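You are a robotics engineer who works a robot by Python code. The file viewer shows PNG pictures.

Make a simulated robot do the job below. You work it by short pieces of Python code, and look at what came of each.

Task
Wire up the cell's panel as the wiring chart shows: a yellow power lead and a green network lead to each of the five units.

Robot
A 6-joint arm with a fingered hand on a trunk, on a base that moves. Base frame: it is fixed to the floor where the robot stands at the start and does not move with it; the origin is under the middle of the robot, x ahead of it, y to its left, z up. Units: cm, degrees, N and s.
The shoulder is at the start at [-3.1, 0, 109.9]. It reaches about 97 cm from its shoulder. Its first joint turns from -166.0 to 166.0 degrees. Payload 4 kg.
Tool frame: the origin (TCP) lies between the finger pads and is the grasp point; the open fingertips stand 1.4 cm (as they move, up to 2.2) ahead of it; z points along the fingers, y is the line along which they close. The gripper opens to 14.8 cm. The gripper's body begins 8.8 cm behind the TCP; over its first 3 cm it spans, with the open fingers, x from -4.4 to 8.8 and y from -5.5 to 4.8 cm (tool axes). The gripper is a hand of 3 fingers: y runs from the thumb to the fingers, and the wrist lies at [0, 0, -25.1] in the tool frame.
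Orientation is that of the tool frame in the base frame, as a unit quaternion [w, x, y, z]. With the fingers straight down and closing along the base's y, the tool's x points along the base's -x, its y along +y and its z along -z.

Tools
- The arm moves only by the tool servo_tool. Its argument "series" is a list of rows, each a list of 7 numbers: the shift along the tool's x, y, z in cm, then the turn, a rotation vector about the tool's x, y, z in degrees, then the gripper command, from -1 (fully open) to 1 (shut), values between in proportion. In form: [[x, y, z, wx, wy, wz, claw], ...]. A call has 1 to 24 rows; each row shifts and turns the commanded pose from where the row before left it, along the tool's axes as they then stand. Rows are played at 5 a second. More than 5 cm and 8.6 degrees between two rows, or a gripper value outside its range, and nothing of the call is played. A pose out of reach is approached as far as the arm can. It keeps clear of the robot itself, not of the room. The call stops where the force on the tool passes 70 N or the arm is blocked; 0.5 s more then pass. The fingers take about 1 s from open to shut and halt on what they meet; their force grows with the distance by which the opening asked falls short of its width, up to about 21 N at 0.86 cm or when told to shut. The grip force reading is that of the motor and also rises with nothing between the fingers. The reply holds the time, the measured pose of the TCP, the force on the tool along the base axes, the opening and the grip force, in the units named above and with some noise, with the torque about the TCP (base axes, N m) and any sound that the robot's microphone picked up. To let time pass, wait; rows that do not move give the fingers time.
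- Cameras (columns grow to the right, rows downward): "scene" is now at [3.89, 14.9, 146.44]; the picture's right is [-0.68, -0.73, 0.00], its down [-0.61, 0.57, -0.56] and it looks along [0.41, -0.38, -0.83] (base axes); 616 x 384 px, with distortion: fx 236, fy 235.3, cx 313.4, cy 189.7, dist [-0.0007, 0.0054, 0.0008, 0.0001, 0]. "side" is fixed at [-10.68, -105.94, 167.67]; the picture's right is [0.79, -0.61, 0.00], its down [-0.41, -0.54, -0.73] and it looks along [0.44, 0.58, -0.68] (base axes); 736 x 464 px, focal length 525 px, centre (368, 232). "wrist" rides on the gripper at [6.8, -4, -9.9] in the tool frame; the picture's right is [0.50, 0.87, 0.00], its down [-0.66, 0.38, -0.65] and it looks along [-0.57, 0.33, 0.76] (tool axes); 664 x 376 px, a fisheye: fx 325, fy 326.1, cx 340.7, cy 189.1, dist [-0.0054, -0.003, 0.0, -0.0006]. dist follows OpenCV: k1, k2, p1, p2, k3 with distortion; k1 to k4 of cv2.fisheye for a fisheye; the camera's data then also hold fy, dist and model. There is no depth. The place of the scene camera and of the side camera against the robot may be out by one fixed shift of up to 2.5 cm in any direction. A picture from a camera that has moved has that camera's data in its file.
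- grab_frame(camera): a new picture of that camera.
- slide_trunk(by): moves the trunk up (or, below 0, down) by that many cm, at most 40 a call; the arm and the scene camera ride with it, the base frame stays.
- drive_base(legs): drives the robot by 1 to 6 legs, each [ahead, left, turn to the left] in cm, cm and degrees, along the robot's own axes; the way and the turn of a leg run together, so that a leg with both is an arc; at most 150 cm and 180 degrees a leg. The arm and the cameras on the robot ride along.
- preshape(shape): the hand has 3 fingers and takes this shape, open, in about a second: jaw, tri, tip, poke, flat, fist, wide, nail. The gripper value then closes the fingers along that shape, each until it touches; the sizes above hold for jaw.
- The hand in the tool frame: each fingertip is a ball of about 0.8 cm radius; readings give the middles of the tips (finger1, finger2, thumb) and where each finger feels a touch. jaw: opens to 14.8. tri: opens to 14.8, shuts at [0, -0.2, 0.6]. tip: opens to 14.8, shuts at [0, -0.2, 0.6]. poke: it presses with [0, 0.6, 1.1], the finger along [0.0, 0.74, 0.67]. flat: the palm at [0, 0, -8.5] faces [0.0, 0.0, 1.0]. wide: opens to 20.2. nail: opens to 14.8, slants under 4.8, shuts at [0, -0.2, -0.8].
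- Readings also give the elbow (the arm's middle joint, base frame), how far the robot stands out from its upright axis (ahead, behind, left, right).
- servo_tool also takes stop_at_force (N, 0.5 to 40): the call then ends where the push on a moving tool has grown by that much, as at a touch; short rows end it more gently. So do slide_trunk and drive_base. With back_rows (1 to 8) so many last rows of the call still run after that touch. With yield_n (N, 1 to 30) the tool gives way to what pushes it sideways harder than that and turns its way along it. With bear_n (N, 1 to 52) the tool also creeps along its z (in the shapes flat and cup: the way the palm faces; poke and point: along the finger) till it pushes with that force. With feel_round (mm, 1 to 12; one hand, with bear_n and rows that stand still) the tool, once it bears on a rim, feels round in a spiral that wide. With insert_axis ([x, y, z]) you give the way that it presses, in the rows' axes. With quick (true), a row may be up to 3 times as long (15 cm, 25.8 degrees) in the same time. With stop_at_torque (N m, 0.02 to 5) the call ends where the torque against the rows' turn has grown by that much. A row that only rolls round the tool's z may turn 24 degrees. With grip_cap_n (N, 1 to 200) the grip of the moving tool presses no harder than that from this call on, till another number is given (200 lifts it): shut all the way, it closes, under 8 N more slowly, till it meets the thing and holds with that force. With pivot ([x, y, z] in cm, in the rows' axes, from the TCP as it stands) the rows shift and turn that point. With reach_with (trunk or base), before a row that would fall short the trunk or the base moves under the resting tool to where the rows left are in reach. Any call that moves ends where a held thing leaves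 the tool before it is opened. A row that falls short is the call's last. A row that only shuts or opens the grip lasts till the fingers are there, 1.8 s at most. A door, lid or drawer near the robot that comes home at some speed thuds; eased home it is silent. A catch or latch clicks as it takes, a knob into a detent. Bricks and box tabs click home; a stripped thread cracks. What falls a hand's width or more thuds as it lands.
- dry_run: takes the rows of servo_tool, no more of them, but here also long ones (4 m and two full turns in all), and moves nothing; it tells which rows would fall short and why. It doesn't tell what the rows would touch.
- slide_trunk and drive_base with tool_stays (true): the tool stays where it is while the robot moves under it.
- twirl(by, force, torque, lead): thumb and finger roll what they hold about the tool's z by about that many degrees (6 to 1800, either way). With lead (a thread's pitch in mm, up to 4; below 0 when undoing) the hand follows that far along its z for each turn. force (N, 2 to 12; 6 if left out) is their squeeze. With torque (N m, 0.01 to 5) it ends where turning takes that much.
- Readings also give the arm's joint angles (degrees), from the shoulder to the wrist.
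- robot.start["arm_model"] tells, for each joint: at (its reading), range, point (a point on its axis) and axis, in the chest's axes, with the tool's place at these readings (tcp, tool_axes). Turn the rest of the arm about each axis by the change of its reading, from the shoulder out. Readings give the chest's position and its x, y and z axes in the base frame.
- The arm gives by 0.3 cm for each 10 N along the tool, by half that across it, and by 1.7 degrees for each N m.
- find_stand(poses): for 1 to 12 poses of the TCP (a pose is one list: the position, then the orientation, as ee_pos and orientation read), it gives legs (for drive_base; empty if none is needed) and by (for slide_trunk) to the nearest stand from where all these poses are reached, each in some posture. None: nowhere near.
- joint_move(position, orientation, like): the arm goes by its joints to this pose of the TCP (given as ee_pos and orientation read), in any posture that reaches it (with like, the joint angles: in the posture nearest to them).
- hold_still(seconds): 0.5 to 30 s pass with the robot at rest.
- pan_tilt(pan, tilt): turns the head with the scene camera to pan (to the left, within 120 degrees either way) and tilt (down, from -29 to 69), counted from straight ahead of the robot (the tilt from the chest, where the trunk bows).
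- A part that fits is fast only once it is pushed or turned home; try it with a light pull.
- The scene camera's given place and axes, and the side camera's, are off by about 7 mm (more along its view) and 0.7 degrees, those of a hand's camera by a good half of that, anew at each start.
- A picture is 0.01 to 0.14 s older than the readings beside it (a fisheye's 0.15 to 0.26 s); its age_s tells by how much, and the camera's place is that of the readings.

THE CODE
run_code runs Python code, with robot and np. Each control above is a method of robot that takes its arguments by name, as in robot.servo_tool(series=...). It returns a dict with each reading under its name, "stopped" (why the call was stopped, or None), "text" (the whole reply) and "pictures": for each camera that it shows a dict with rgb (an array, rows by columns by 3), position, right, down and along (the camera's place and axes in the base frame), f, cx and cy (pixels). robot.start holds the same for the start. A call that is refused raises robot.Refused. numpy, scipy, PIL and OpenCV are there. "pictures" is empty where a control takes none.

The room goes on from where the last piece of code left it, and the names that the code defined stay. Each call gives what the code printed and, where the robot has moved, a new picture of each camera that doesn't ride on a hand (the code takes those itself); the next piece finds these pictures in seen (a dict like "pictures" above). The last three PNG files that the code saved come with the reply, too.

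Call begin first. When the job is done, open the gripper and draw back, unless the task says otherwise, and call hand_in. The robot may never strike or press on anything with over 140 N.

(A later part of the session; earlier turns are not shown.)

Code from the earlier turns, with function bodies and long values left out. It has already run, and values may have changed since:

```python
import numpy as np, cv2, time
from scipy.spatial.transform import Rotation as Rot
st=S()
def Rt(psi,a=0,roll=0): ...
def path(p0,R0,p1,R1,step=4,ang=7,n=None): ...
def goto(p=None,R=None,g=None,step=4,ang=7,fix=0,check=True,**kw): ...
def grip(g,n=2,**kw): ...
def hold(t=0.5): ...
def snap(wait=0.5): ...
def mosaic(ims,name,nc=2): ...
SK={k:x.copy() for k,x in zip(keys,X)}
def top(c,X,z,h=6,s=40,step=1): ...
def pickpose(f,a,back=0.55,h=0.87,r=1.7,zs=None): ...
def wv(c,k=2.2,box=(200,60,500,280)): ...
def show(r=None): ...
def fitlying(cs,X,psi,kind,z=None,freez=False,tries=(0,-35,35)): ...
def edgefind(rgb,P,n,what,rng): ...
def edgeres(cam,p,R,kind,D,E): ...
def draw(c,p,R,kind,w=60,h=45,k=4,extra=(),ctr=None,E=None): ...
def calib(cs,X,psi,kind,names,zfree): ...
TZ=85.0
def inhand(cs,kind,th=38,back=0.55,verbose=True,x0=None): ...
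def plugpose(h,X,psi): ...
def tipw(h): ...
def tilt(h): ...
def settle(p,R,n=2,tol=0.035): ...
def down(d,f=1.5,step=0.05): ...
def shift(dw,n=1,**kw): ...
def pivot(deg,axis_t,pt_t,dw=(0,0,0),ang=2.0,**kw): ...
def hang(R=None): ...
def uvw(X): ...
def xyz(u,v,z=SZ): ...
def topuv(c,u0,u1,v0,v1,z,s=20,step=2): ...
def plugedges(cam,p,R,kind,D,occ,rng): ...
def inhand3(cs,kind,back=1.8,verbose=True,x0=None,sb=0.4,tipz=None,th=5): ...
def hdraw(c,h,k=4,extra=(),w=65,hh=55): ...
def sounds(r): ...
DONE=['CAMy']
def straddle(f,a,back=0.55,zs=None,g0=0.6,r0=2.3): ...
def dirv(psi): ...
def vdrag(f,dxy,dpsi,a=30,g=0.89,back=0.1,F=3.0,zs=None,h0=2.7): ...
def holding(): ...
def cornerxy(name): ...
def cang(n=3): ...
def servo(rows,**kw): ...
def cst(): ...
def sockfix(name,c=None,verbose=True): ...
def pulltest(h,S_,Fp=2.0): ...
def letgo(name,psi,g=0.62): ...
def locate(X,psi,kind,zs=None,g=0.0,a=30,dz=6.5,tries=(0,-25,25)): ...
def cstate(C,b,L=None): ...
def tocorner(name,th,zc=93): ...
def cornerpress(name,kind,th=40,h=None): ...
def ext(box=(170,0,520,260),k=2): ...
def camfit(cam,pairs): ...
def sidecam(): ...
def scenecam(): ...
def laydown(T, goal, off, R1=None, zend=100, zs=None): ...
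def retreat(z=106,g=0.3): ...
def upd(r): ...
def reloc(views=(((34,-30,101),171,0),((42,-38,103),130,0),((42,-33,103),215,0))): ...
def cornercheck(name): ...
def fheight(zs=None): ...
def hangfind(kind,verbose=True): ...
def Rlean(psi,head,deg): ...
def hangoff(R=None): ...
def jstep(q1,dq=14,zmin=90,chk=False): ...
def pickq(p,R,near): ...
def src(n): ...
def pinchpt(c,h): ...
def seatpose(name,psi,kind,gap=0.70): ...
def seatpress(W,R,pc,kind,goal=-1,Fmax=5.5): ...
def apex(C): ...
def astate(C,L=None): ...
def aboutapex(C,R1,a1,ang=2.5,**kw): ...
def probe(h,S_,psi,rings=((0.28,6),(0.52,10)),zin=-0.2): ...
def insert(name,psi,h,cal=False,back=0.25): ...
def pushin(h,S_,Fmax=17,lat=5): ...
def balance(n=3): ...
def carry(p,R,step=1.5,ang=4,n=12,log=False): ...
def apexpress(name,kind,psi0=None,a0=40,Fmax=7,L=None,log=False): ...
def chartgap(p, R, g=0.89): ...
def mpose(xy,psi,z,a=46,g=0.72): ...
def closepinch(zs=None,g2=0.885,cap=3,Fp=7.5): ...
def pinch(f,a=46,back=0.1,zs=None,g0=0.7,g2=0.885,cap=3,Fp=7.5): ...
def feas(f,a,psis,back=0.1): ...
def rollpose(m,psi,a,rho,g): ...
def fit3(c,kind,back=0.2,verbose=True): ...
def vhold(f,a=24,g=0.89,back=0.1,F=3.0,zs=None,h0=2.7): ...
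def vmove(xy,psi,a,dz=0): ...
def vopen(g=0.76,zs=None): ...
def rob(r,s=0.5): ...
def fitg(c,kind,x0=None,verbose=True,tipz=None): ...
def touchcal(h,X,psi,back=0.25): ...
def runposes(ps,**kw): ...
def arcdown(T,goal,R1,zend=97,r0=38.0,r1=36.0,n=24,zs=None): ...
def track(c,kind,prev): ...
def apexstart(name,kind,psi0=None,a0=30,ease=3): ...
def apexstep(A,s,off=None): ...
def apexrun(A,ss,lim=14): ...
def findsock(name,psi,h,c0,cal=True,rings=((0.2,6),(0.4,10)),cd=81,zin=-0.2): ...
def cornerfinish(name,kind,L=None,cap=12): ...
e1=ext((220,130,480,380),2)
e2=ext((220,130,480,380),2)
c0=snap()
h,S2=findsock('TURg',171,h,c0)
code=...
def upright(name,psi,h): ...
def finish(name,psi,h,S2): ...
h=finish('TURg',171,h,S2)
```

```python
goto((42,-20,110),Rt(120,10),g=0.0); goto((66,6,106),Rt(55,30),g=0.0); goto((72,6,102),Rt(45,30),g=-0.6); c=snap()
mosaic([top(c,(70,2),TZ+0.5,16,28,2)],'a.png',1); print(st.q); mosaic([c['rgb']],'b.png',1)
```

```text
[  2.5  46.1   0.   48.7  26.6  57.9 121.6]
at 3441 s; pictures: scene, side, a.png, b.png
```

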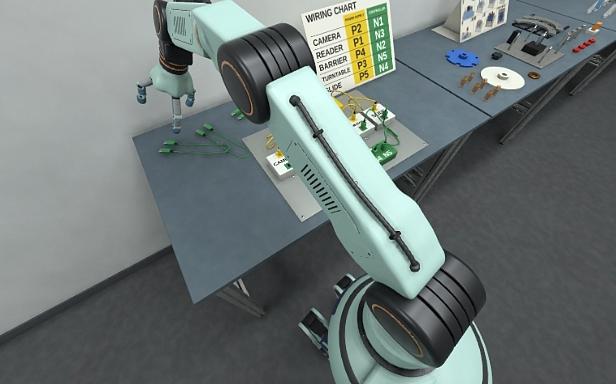

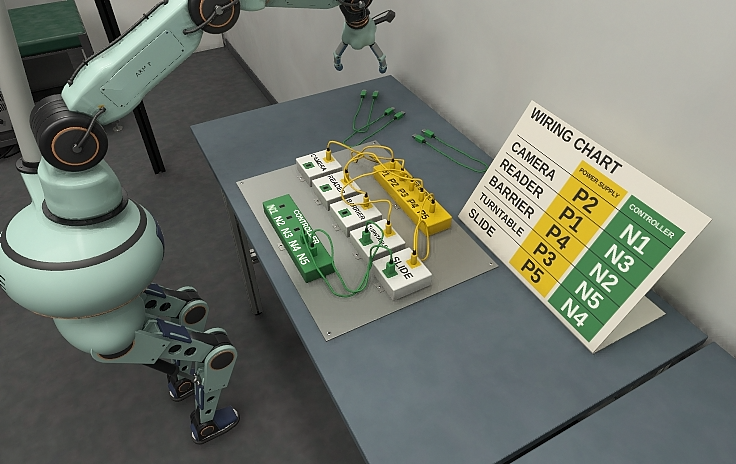

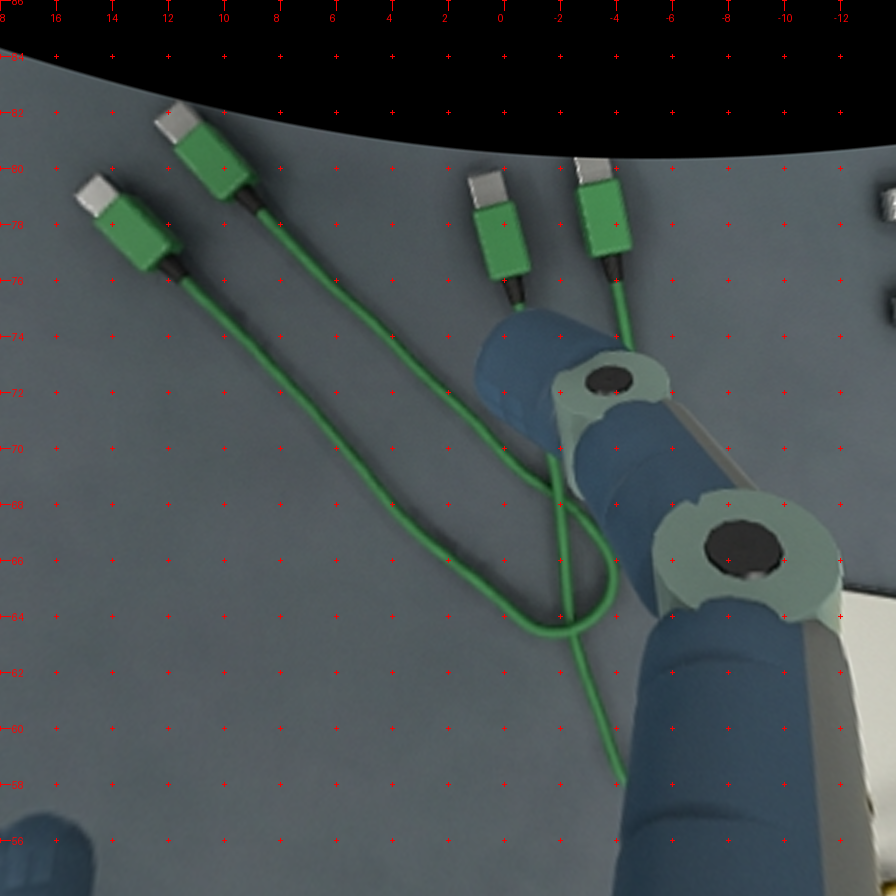

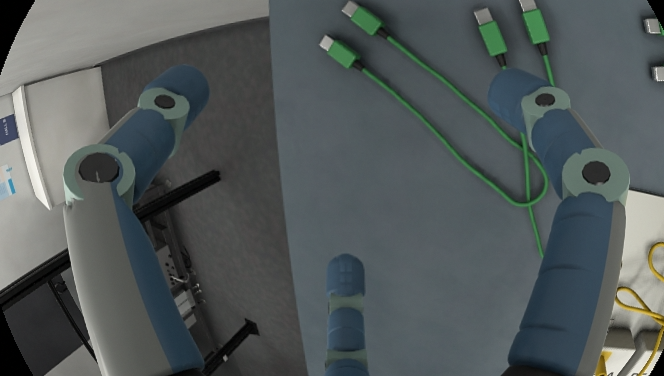

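```python
goto((77.7,13.2,98),Rt(44,35),g=0.2); f,c=locate((77.7,13.2),44,'g',a=35,g=0.2); f2,p,R=feas(f,46,[f['psi']])
fb=fitlying(c,(80.3,10.3),42,'g'); print(fb['x'],fb['err']); d=fb['p']-f['p']; print('along %.2f lateral %.2f'%(d@dirv(f['psi']),d@dirv(f['psi']-90)))
mosaic([top(c,(78,12),TZ+0.7,6,50)],'a.png',1)
```

```text
plug [77.59 13.07 41.9 ] err 0.46 1.76
41.896045313005786 [33.  5.] [47.  1.] [-1. 62.  0. 49. 55. 35. 99.]
[79.92 10.34 32.23 85.61  0.    0.  ] 1.5951487513724363
along -0.08 lateral 3.59
at 3444 s; pictures: scene, side, a.png
```

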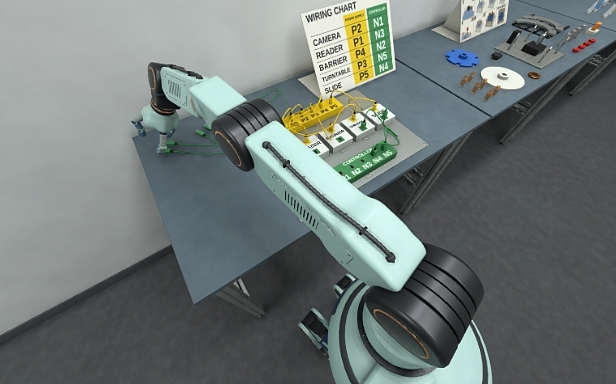

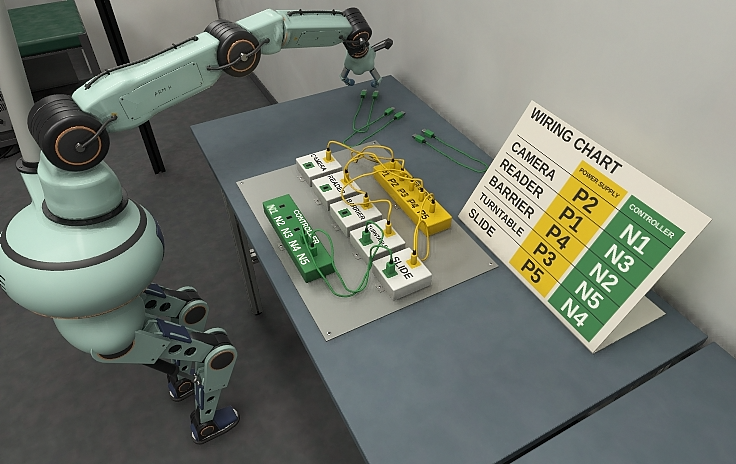

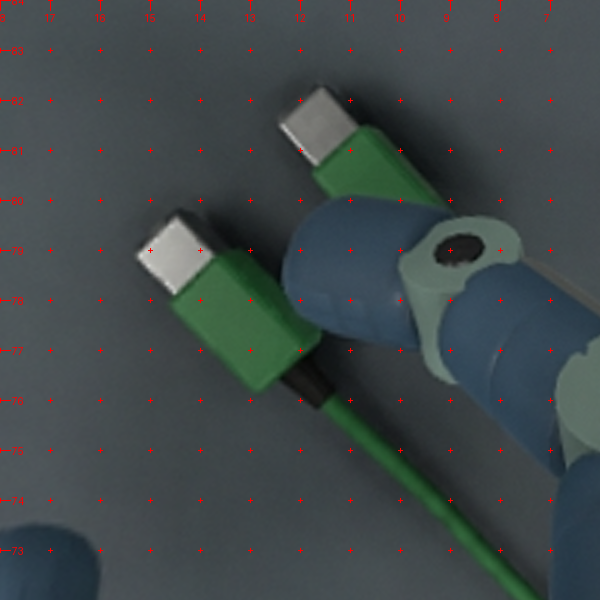

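```python
code='''
def spread(f,a=36,g0=0.7,g1=0.15,hh=1.05,zs=None,back=0.0):
    rr=lambda g:0.78+3.75*(1-g)
    p,R=pickpose(f,a,back,h=hh,r=rr(g0),zs=zs); goto(p+[0,0,3],R,g=g0); goto(p+[0,0,0.8],R,step=1); goto(p,R,step=0.15,stop_at_force=2.5); print('dz %.2f'%(st.p[2]-p[2])); show()
    if st.p[2]-p[2]>0.3: shift([0,0,3],3); raise Exception('blocked')
    rows=[]; p0=p
    for g in np.linspace(g0,g1,12)[1:]:
        p1,_=pickpose(f,a,back,h=hh,r=rr(g),zs=zs); rows.append([float(x) for x in R.T@(p1-p0)]+[0,0,0,float(g)]); p0=p1
    servo(rows); show(); shift([0,0,3.5],3)
'''
open('lib60.py','w').write(code); exec(code)
f['psi']=43.0; spread(f,38)
f,c=locate((77.6,13.1),43,'g',a=37,g=0.0); mosaic([top(c,(78,12),TZ+0.7,6,50)],'a.png',1)
```

```text
dz 0.26
p [77.87 13.39 87.37] F [-0.6, -0.1, 1.8] w 2.19 gf 0.1 tips [[1.61, 0.95, 0.59], [-1.59, 0.85, 0.59], [0.01, -1.97, 0.51]] {'touch': [[2.89, 1.98, -0.02], None, None]} [stop]
p [78.4  13.91 87.94] F [-0.4, 0.2, 0.1] w 6.16 gf 0.0 tips [[3.45, 1.9, 0.6], [-3.42, 1.88, 0.6], [-0.03, -3.9, 0.62]] {} 
plug [77.59 12.95 43.95] err 0.15 0.59
at 3453 s; pictures: scene, side, a.png
```

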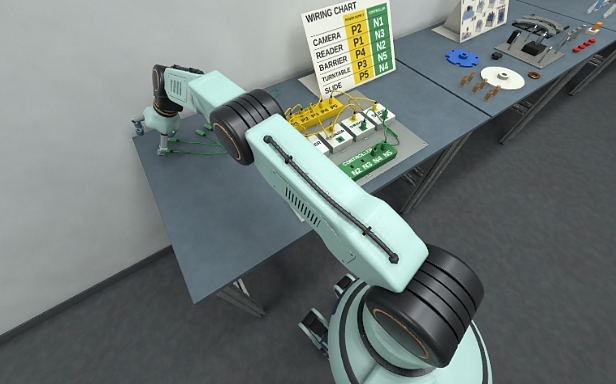

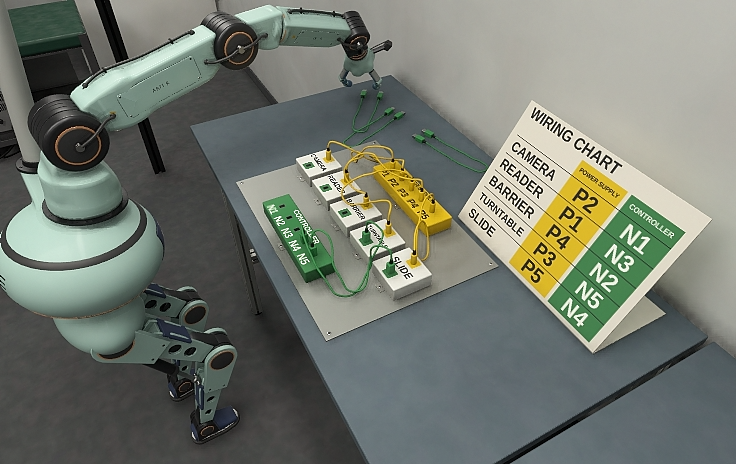

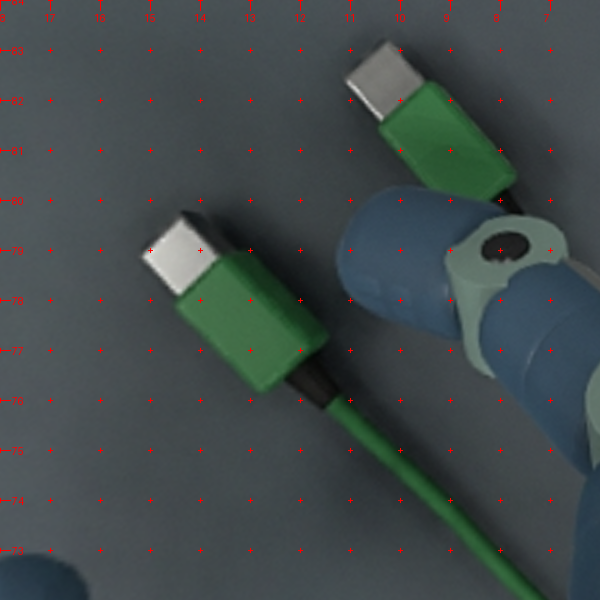

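```python
f2,p,R=feas(f,46,[f['psi']])
c=pinch(f,46,back=0.1,g0=0.67,g2=0.855,cap=4,Fp=3)
hh=inhand(c,'g',45,0.1); mosaic([hdraw(c,hh,4)],'a.png',1)
```

```text
43.95124043522478 [37.  5.] [45.  1.] [-1. 63.  0. 47. 54. 38. 99.]
touch dz -0.24 0 [[1.45, 1.37, 1.36], [-1.32, 1.34, 1.55], None]
pressed 1 height 0.62 [-0.09, -0.12, 4.33]
closed, height 0.80
p [77.65 13.07 86.56] F [-0.42, 0.05, -0.08] w 2.06 gf 4.0 tips [[1.35, 0.63, 0.37], [-1.42, 0.65, 0.49], [0.0, -1.4, 0.45]] {'touch': [[0.77, 0.79, 0.54], [-0.77, 0.56, 0.5], None]} 
p [77.63 13.08 87.94] F [-0.07, -0.04, -0.31] w 2.06 gf 4.4 tips [[1.35, 0.63, 0.37], [-1.42, 0.65, 0.49], [0.0, -1.4, 0.45]] {'touch': [[0.79, 0.54, 0.42], [-0.7, 0.57, 0.52], None]} 
inhand tip [ 0.02 -1.21  2.47] ang [48.3  1.2  2.2] fing [-0.   -0.29 -0.19] n [64, 18, 10] err 0.15
at 3475 s; pictures: scene, side, a.png
```

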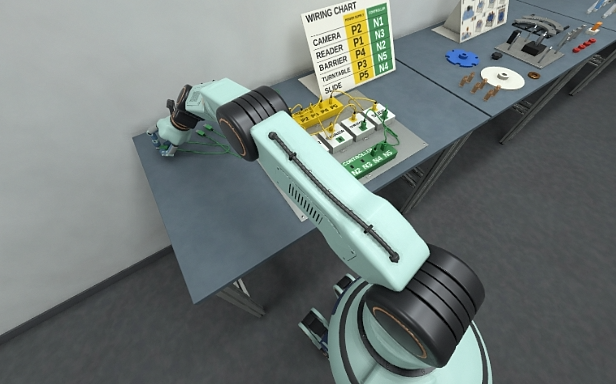

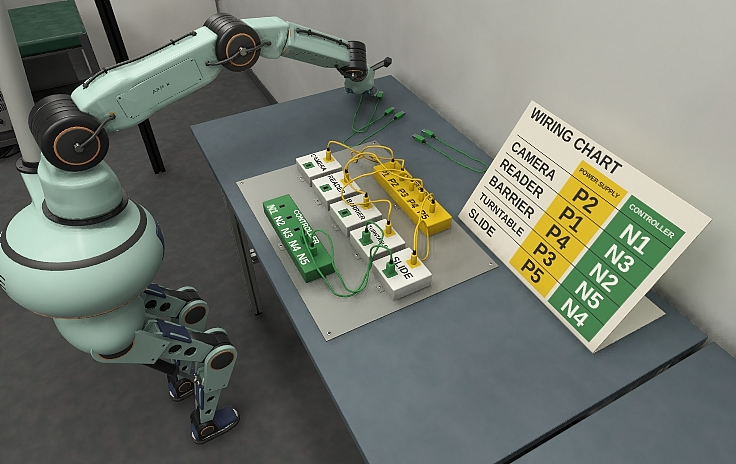

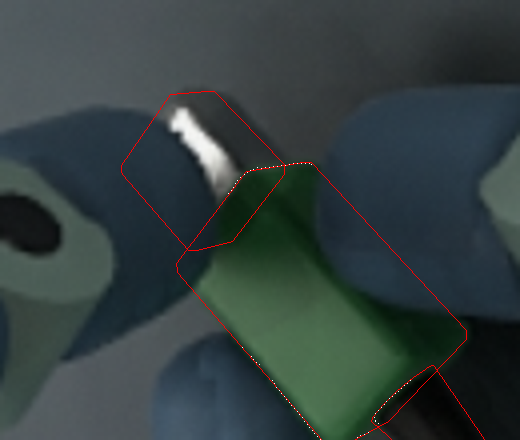

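```python
st.th=48
carry((75,12.5,92.5),Rt(48,44),0.8,3,12,'g'); carry((64,13,93),Rt(80,42),1.0,3,12,'g'); carry((53,10,93),Rt(112,38),1.0,3,12,'g'); e1=ext((250,60,470,240),3)
carry((43,1,93.5),Rt(126,32),1.0,3,12,'g'); show(); mosaic([e1,ext((250,60,470,240),3)],'b.png',2); mosaic([wv(snap(),1.6,(100,0,664,376))],'a.png',1)
```

```text
at [75.  12.5 92.6] th 50 yaw 1 off 0.30 back 0.20 w 2.06 gf 3.6
 at [64. 13. 93.] th 51 yaw 1 off 0.31 back 0.20 w 2.06 gf 4.1
 at [53.  10.  93.1] th 53 yaw 1 off 0.30 back 0.19 w 2.06 gf 3.7
 at [44.4  2.3 93.4] th 59 yaw -3 off 0.18 back 0.11 w 2.0 gf 4.2
 at [43.   1.  93.5] th 60 yaw -4 off 0.19 back 0.11 w 2.0 gf 4.0
p [43.04  1.   93.53] F [0.27, -0.26, 0.36] w 2.0 gf 4.0 tips [[1.39, 0.64, 0.63], [-1.42, 0.65, 0.49], [0.04, -1.51, 0.44]] {'touch': [[0.91, 0.69, 0.51], [-0.69, 0.59, 0.48], None]}
at 3496 s; pictures: scene, side, b.png, a.png
```

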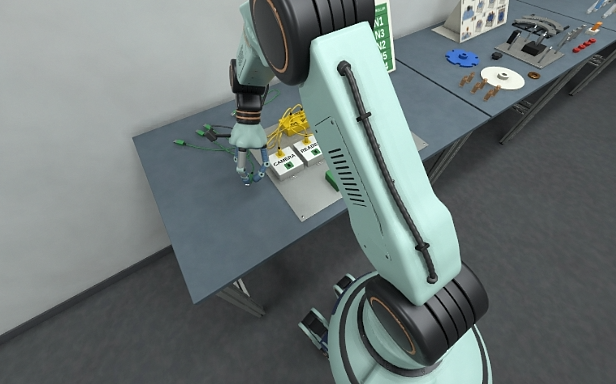

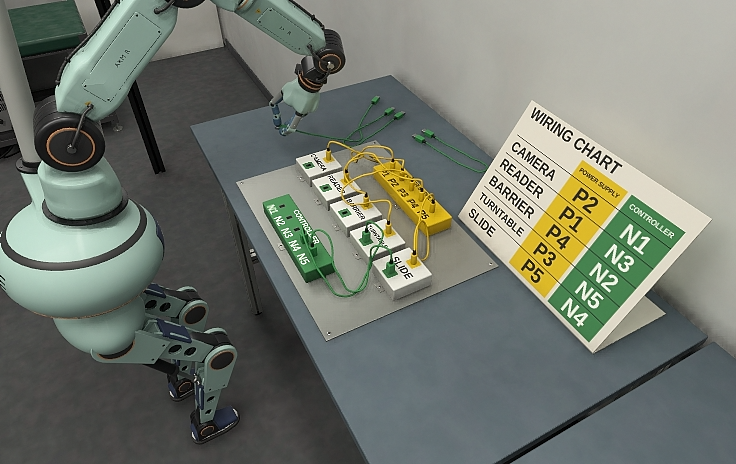

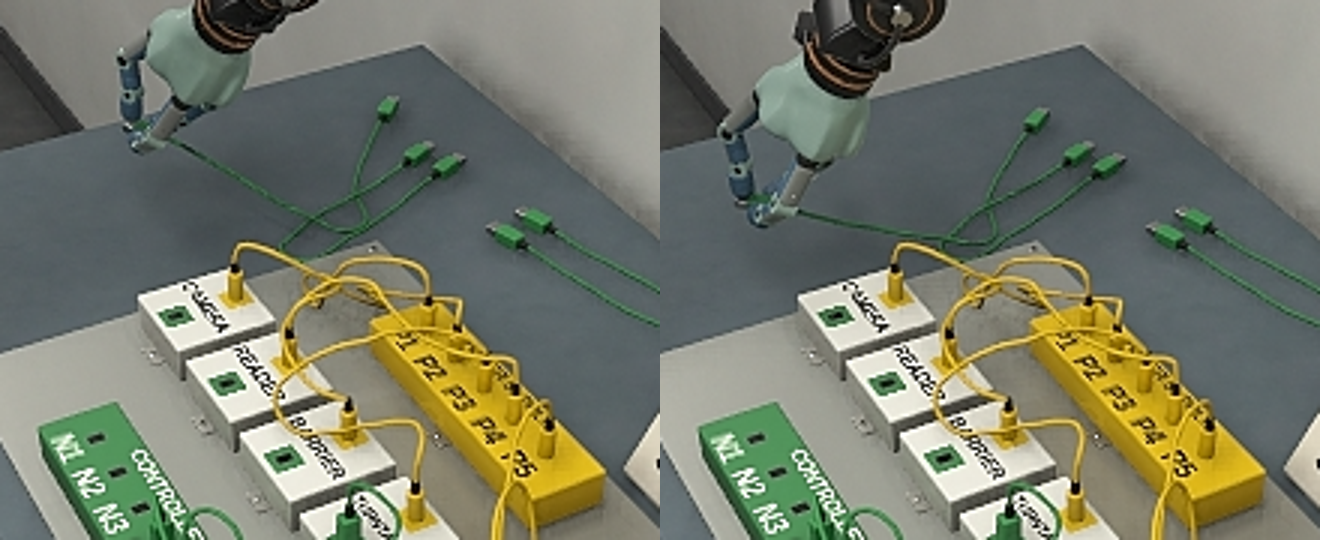

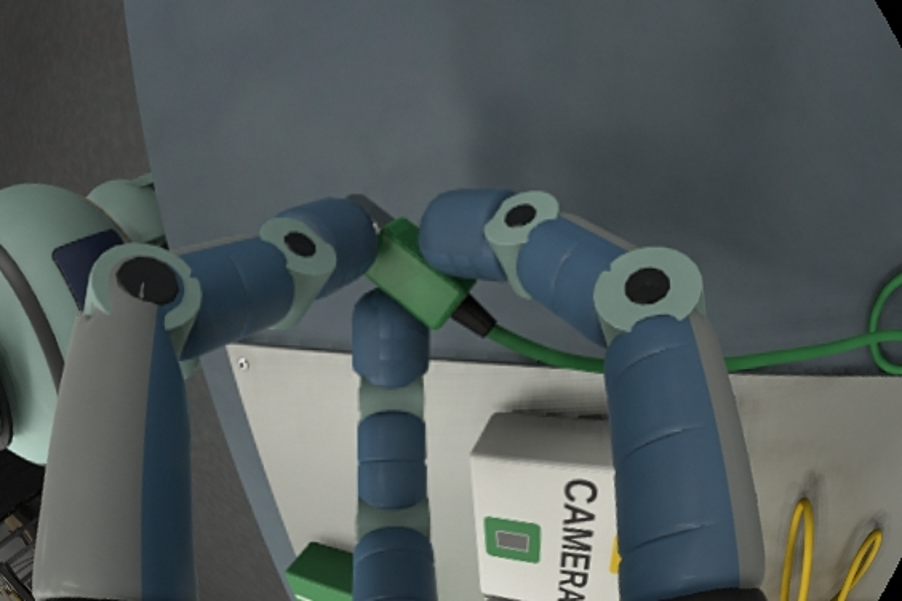

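```python
carry((36,-5.5,93.5),Rt(135,26),0.8,3,12,'g')
A=apexstart('CAM_FL','g',130,22); print(A['t']['th'],A['t']['roll']); mosaic([wv(snap(),1.6,(100,0,664,376))],'a.png',1)
ok=apexrun(A,[0.6,1.0,1.25,1.5,1.75,2.0,2.25,2.5,2.75,3.0,3.33,3.67,4.0,4.33,4.67,5.0],lim=13)
```

```text
at [36.  -5.5 93.5] th 61 yaw -5 off 0.22 back 0.10 w 2.03 gf 4.0
inhand tip [-0.22 -1.62  1.9 ] ang [63.9 -5.2  0.7] fing [ 0.   -0.24 -0.21] n [99, 24, 0] err 0.19
63.8391718732698 1.0713588694807095
(false loss in row 2)
s 0.60 off 0.00 th 64 roll 1.2 yaw -5.0 l [ 0.   -0.25 -0.21] n 123 e 0.19 F [-0.4  0.1  0.3] [1, 1, 0] 2.12
s 1.00 off 0.03 th 61 roll -0.4 yaw -5.4 l [-0.02 -0.25 -0.17] n 138 e 0.21 F [ 0.4 -1.4 -0.9] [1, 1, 0] 2.18
s 1.25 off -0.03 th 57 roll 1.8 yaw -3.2 l [ 0.01 -0.12 -0.27] n 141 e 0.20 F [ 0.2 -1.6 -0.4] [1, 1, 0] 2.19
s 1.50 off 0.08 th 55 roll 2.0 yaw -3.9 l [-0.   -0.1  -0.28] n 141 e 0.22 F [ 0.3 -1.1 -0.6] [1, 1, 0] 2.19
s 1.75 off 0.08 th 52 roll 2.3 yaw -3.8 l [ 0.01 -0.02 -0.33] n 142 e 0.27 F [ 0.2 -1.2 -1.2] [1, 1, 0] 2.19
s 2.00 off 0.11 th 47 roll 1.2 yaw -4.8 l [ 0.01  0.09 -0.4 ] n 156 e 0.25 F [-0.1 -1.2 -0.6] [1, 1, 0] 2.19
s 2.25 off 0.08 th 45 roll 1.1 yaw -4.1 l [ 0.04  0.13 -0.38] n 168 e 0.27 F [-0.7 -0.6 -0.3] [1, 1, 0] 2.19
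s 2.50 off 0.09 th 41 roll 1.0 yaw -4.7 l [ 0.04  0.21 -0.38] n 174 e 0.26 F [ 0.3 -0.7 -1. ] [1, 1, 0] 2.19
s 2.75 off 0.10 th 40 roll 0.7 yaw -4.9 l [ 0.04  0.27 -0.44] n 173 e 0.27 F [-0.1 -0.7 -0.5] [1, 1, 1] 2.17
s 3.00 off 0.09 th 38 roll 0.4 yaw -4.4 l [ 0.05  0.32 -0.43] n 174 e 0.29 F [-0.6 -1.  -0.7] [1, 1, 0] 2.17
s 3.33 off 0.09 th 34 roll -0.1 yaw -4.9 l [ 0.05  0.4  -0.45] n 173 e 0.33 F [ 0.1 -1.1 -0.5] [1, 1, 1] 2.17
s 3.67 off 0.07 th 35 roll -0.3 yaw -5.2 l [ 0.04  0.4  -0.46] n 174 e 0.34 F [ 0.3 -1.4 -1. ] [1, 1, 1] 2.17
s 4.00 off 0.07 th 30 roll -0.8 yaw -5.3 l [ 0.05  0.5  -0.48] n 173 e 0.37 F [-0.2 -1.4  0.3] [1, 1, 1] 2.17
s 4.33 off 0.05 th 29 roll -0.4 yaw -5.5 l [ 0.04  0.51 -0.48] n 173 e 0.36 F [ 0.6 -1.5 -0.2] [1, 1, 1] 2.17
s 4.67 off 0.06 th 21 roll -2.8 yaw -4.7 l [ 0.05  0.83 -0.54] n 184 e 0.42 F [ 0.  -1.6 -0.2] [1, 1, 1] 2.08
s 5.00 off -0.05 th 20 roll -1.1 yaw -6.9 l [ 0.04  0.81 -0.51] n 166 e 0.38 F [-0.5 -0.7  0.2] [1, 1, 1] 2.08
at 3529 s; pictures: scene, side, a.png, b.png
```

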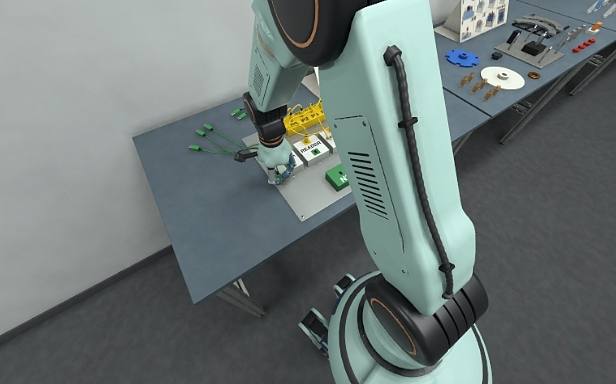

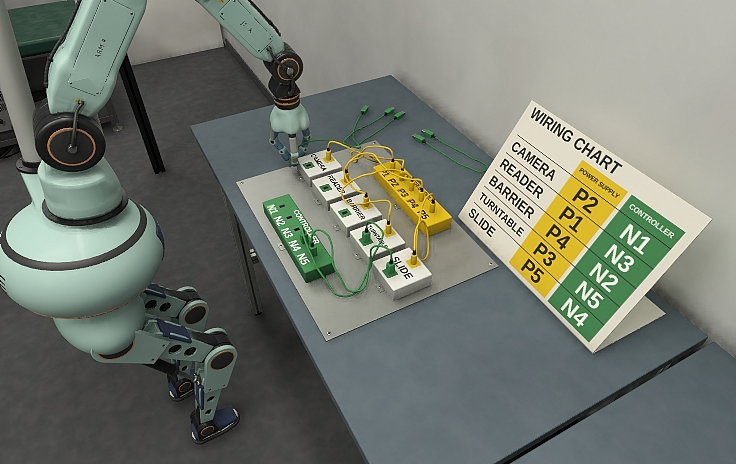

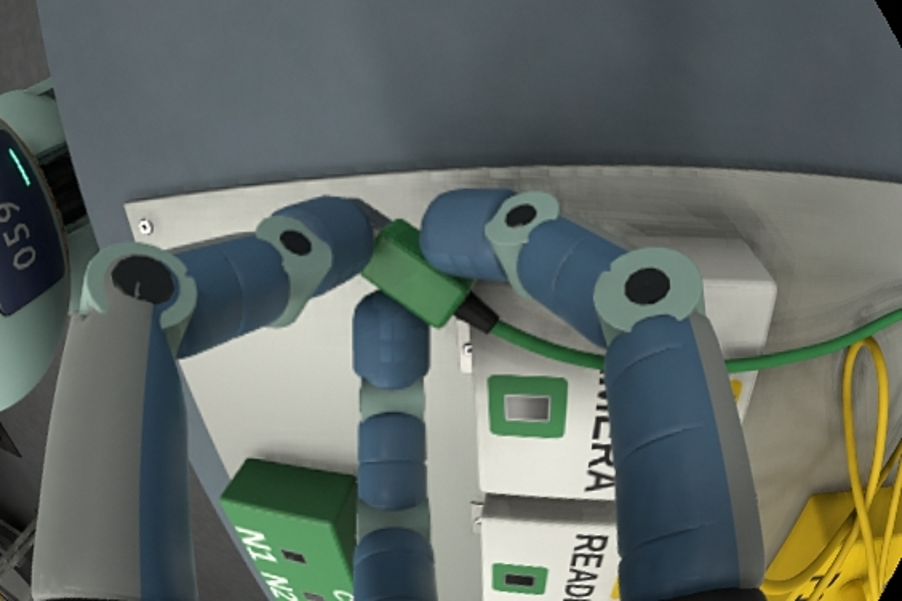

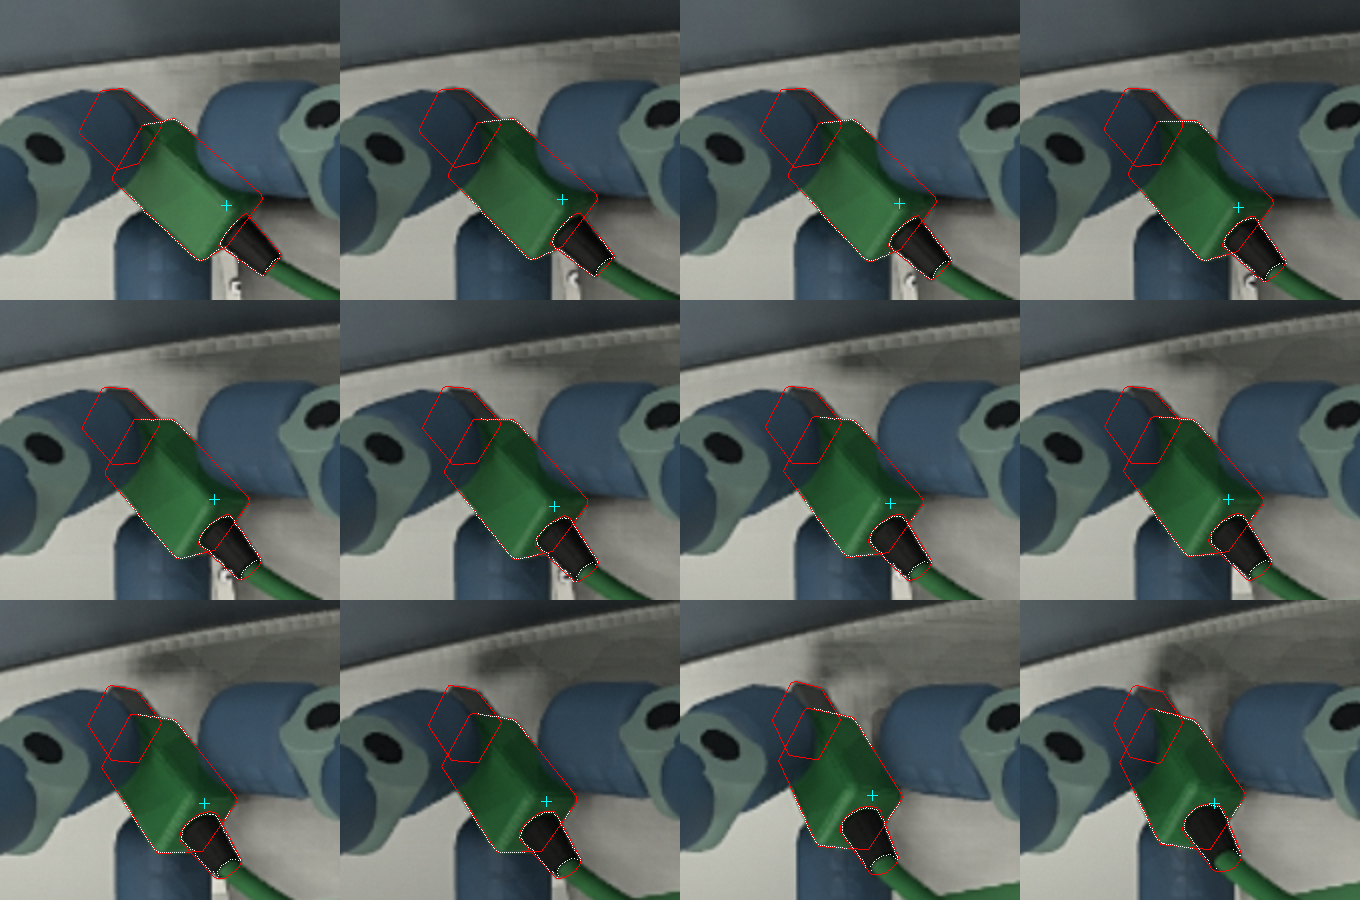

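```python
A['W']=np.vstack([A['W'],[(0,0,0.5,-0.15)]])
ok=apexrun(A,[5.33,5.67,6.0],lim=13)
```

```text
s 5.33 off 0.02 th 17 roll -2.1 yaw -8.0 l [ 0.05  0.88 -0.4 ] n 181 e 0.39 F [-0.1 -1.7 -0.4] [1, 1, 1] 2.09
s 5.67 off -0.04 th 14 roll -1.7 yaw -8.3 l [ 0.05  0.83 -0.36] n 177 e 0.37 F [-0.4 -1.1 -0.1] [1, 1, 1] 2.0
s 6.00 off -0.03 th 10 roll -2.6 yaw -7.1 l [ 0.04  0.83 -0.27] n 174 e 0.37 F [ 0.1 -1.   0.1] [1, 1, 1] 1.94
at 3533 s; pictures: scene, side, b.png
```

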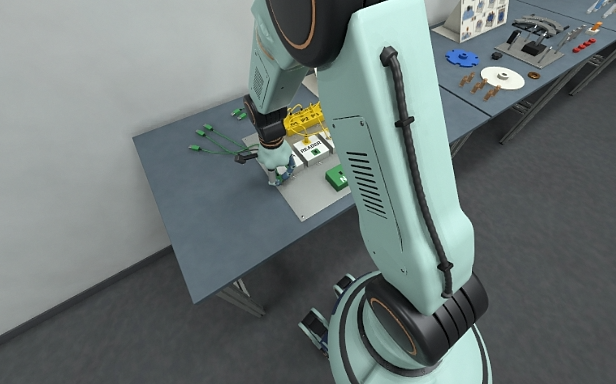

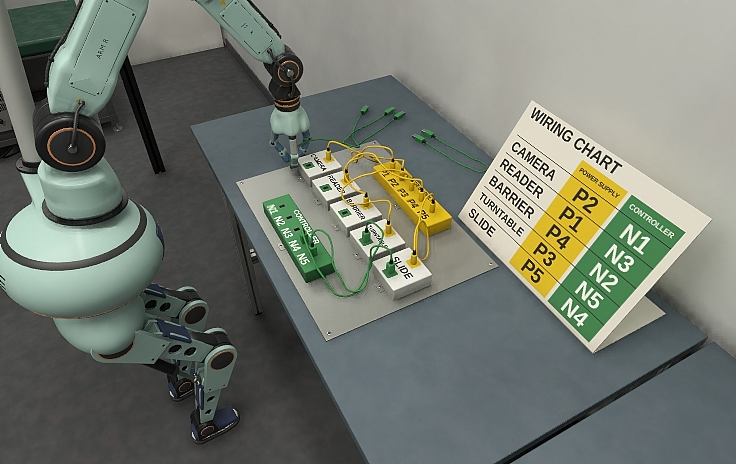

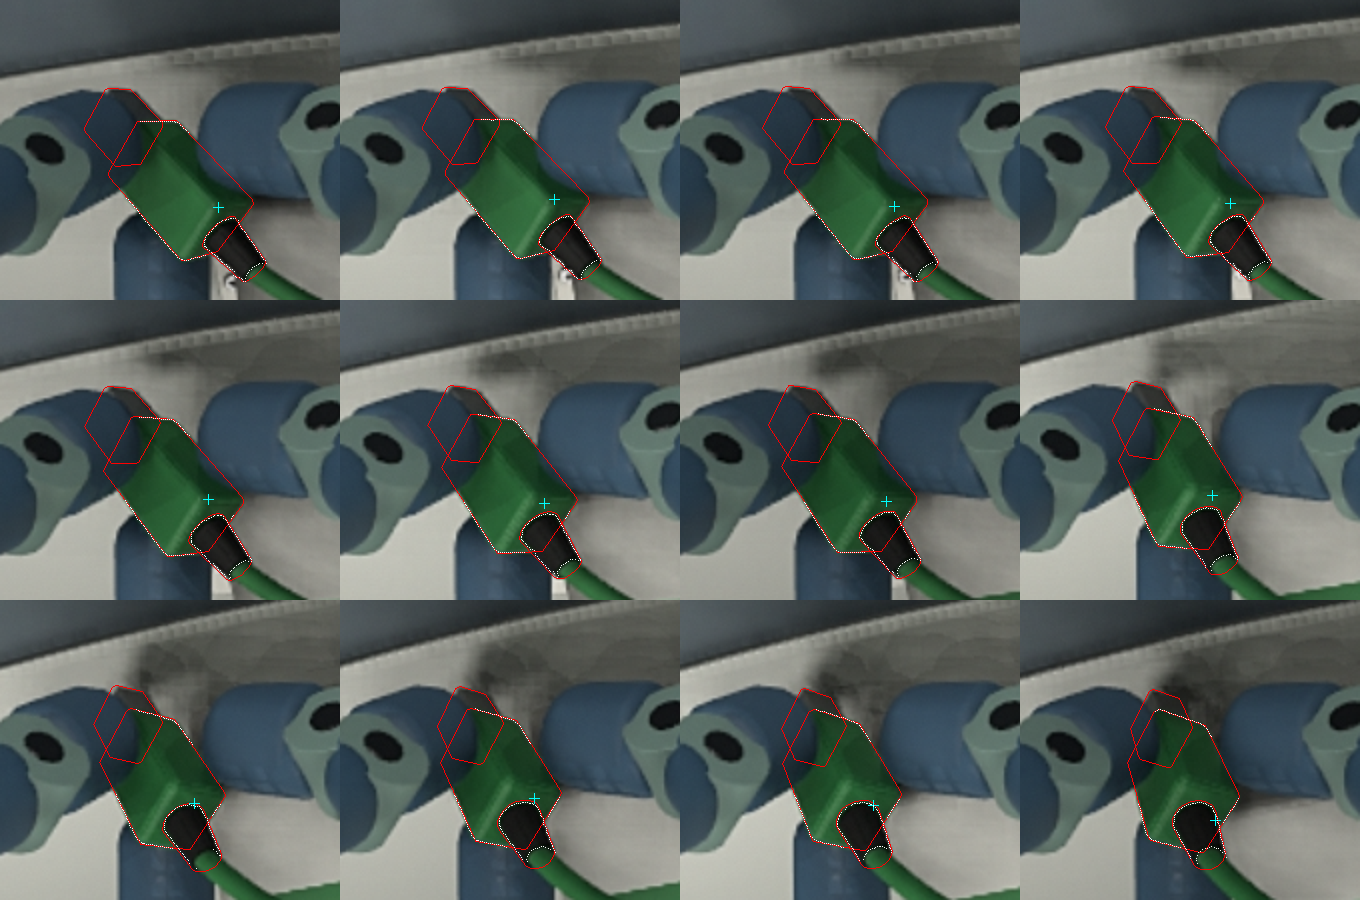

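```python
h=cornerfinish('CAM_FL','g',[],12)
runposes(path(st.p,st.R,np.array([44,4,101.]),Rlean(165,180,0),1.5,6)); E=[ext((250,20,470,240),2)]
runposes(path(st.p,st.R,np.array([46,6,112.]),Rlean(170,180,5),1.0,6)); hold(); E.append(ext((250,20,470,240),2)); show()
runposes(path(st.p,st.R,np.array([47,6,119.]),Rlean(170,180,5),0.8,6)); hold(); E.append(ext((250,20,470,240),2)); show(); mosaic(E,'b.png',3)
```

```text
out -0.08 side -0.10 z 2.71 Fb 0.6 Fz 0.1 [True, True, True] 1.94
balance (array([ 0.15, -0.21]), array([1.67, 1.47, 1.6 ]))
p [39.62 -6.24 94.49] F [0.26, -0.11, -0.36] w 1.79 gf 11.6 tips [[1.29, 0.6, 0.58], [-1.33, 0.62, 0.5], [0.01, -1.45, 0.43]] {'touch': [[0.79, 0.43, 0.39], [-0.71, 0.46, 0.48], [-0.09, -0.87, 0.56]]} 
fitg p [-0.01 -0.15  0.46] tip [-0.37 -0.62  2.94] ang [10.9 -7.8 -3.9] bias -0.36 n [72, 71, 16] err 0.35
p [ 45.92   6.03 111.99] F [0.1, 0.02, -0.64] w 1.79 gf 12.2 tips [[1.23, 0.64, 0.53], [-1.16, 0.54, 0.41], [-0.02, -1.36, 0.46]] {'touch': [[0.93, 0.43, 0.41], [-0.7, 0.57, 0.58], [0.13, -0.83, 0.43]]} 
p [ 47.01   6.03 119.  ] F [-0.36, -0.23, -0.34] w 1.79 gf 12.1 tips [[1.26, 0.7, 0.43], [-1.16, 0.54, 0.41], [-0.02, -1.4, 0.42]] {'touch': [[0.8, 0.39, 0.36], [-0.7, 0.49, 0.5], [0.05, -0.81, 0.46]]}
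at 3550 s; pictures: scene, side, a.png, b.png
```

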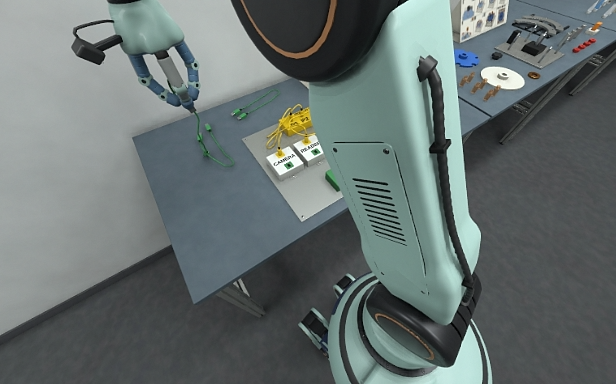

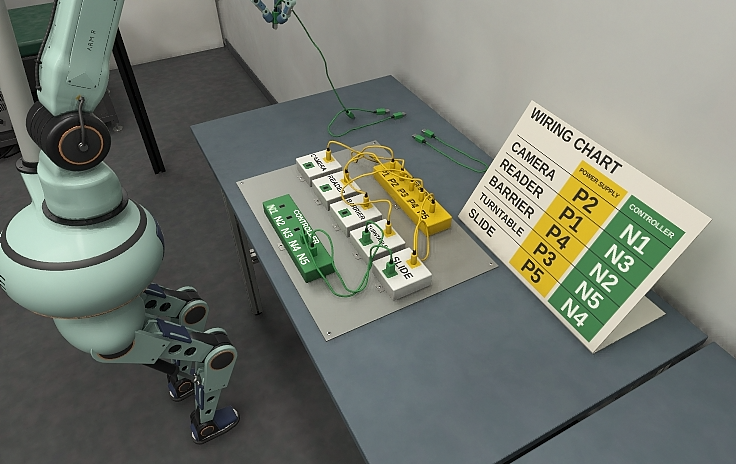

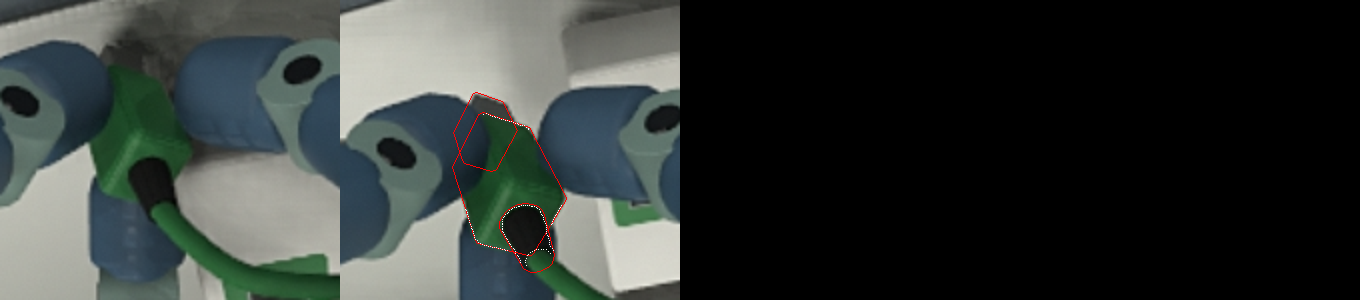

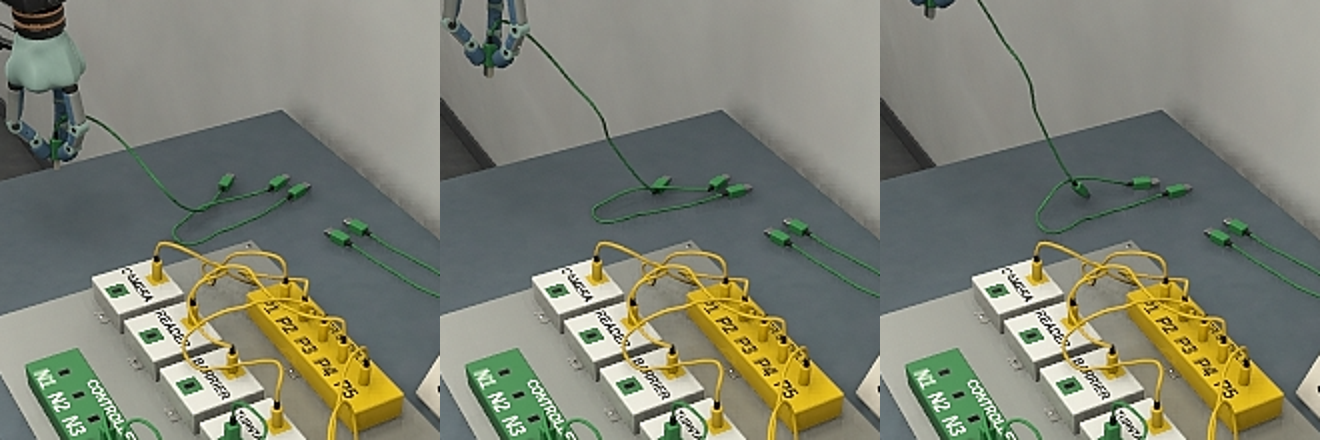

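```python
E=[]
for P in ((52,6,123),(54,6,126.5),(54,7,129)):
    runposes(path(st.p,st.R,np.array(P,float),Rlean(175,180,3),0.7,6)); hold(); E.append(ext((250,20,470,240),2))
show(); mosaic(E,'b.png',3)
```

```text
Traceback (most recent call last):
  File "code250", line 3, in <module>
    runposes(path(st.p,st.R,np.array(P,float),Rlean(175,180,3),0.7,6)); hold(); E.append(ext((250,20,470,240),2))
    ~~~~~~~~^^^^^^^^^^^^^^^^^^^^^^^^^^^^^^^^^^^^^^^^^^^^^^^^^^^^^^^^^^
Exception: path infeasible m=-999.0 jump=999.0
at 3557 s; pictures: scene, side
```

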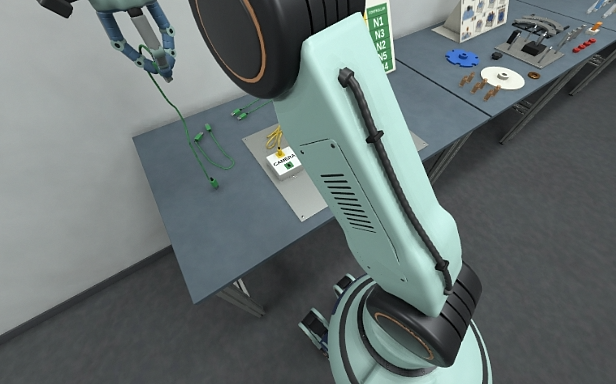

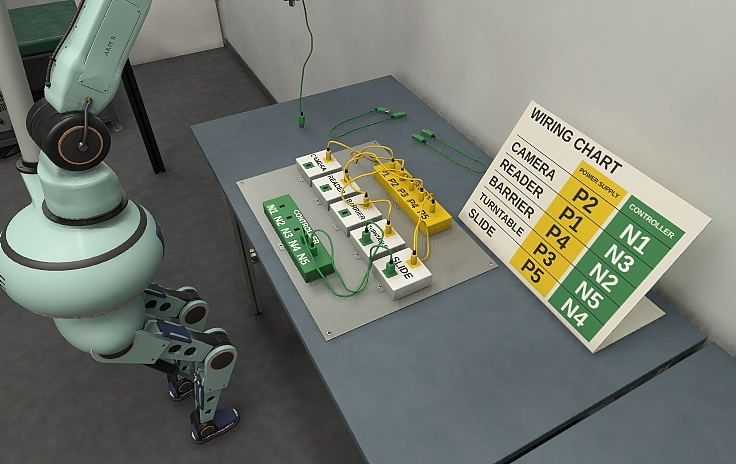

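```python
runposes(path(st.p,st.R,np.array([40,6,125.5]),Rlean(171,180,10),0.5,3)); runposes(path(st.p,st.R,np.array([30,6,124]),Rlean(171,180,17),0.4,3)); hold(4); off=hangfind('g'); hold(0.7); off=(off+hangfind('g'))/2; print(st.p+off,st.q)
c=snap(); h=fitg(c,'g',h['x0'])
T=np.array([34.0,6.0,TZ]); runposes(path(st.p,st.R,T-off+[0,0,0.3],st.R,0.4,3)); hold(1)
arcdown(T,(31.5,-27.0),Rt(171,0),zend=98.5,r0=35.5,r1=35.0,zs=TZ); c0=snap(); h=fitg(c0,'g',h['x0']); show()
mosaic([ext((200,100,460,310),3)],'b.png',1); mosaic([wv(c0,2,(100,0,600,376))],'a.png',1)
```

```text
hang [  4.15   2.62 -38.1 ] [0.02 0.02]
hang [  4.09   2.61 -38.09] [0.02 0.02]
[34.13  8.71 85.96] [ -9.9  -3.5   0.   89.    1.5 102.7  18.9]
fitg p [ 0.18 -0.16  0.59] tip [-0.03 -0.22  3.12] ang [  2.2  -4.4 -22.6] bias -0.08 n [80, 67, 15] err 0.45
drag 0.6
fitg p [ 0.18 -0.16  0.61] tip [-0.02 -0.18  3.15] ang [  1.4  -4.3 -22.5] bias -0.02 n [70, 69, 15] err 0.48
p [ 31.31 -27.19  98.61] F [0.01, 0.07, -0.28] w 1.85 gf 8.5 tips [[1.04, 0.7, 0.46], [-0.76, 0.49, 0.32], [0.01, -1.5, 0.5]] {'touch': [[0.81, 0.2, 0.35], [-0.28, 0.13, 0.28], [0.17, -1.05, 0.44]]}
at 3587 s; pictures: scene, side, b.png, a.png
```

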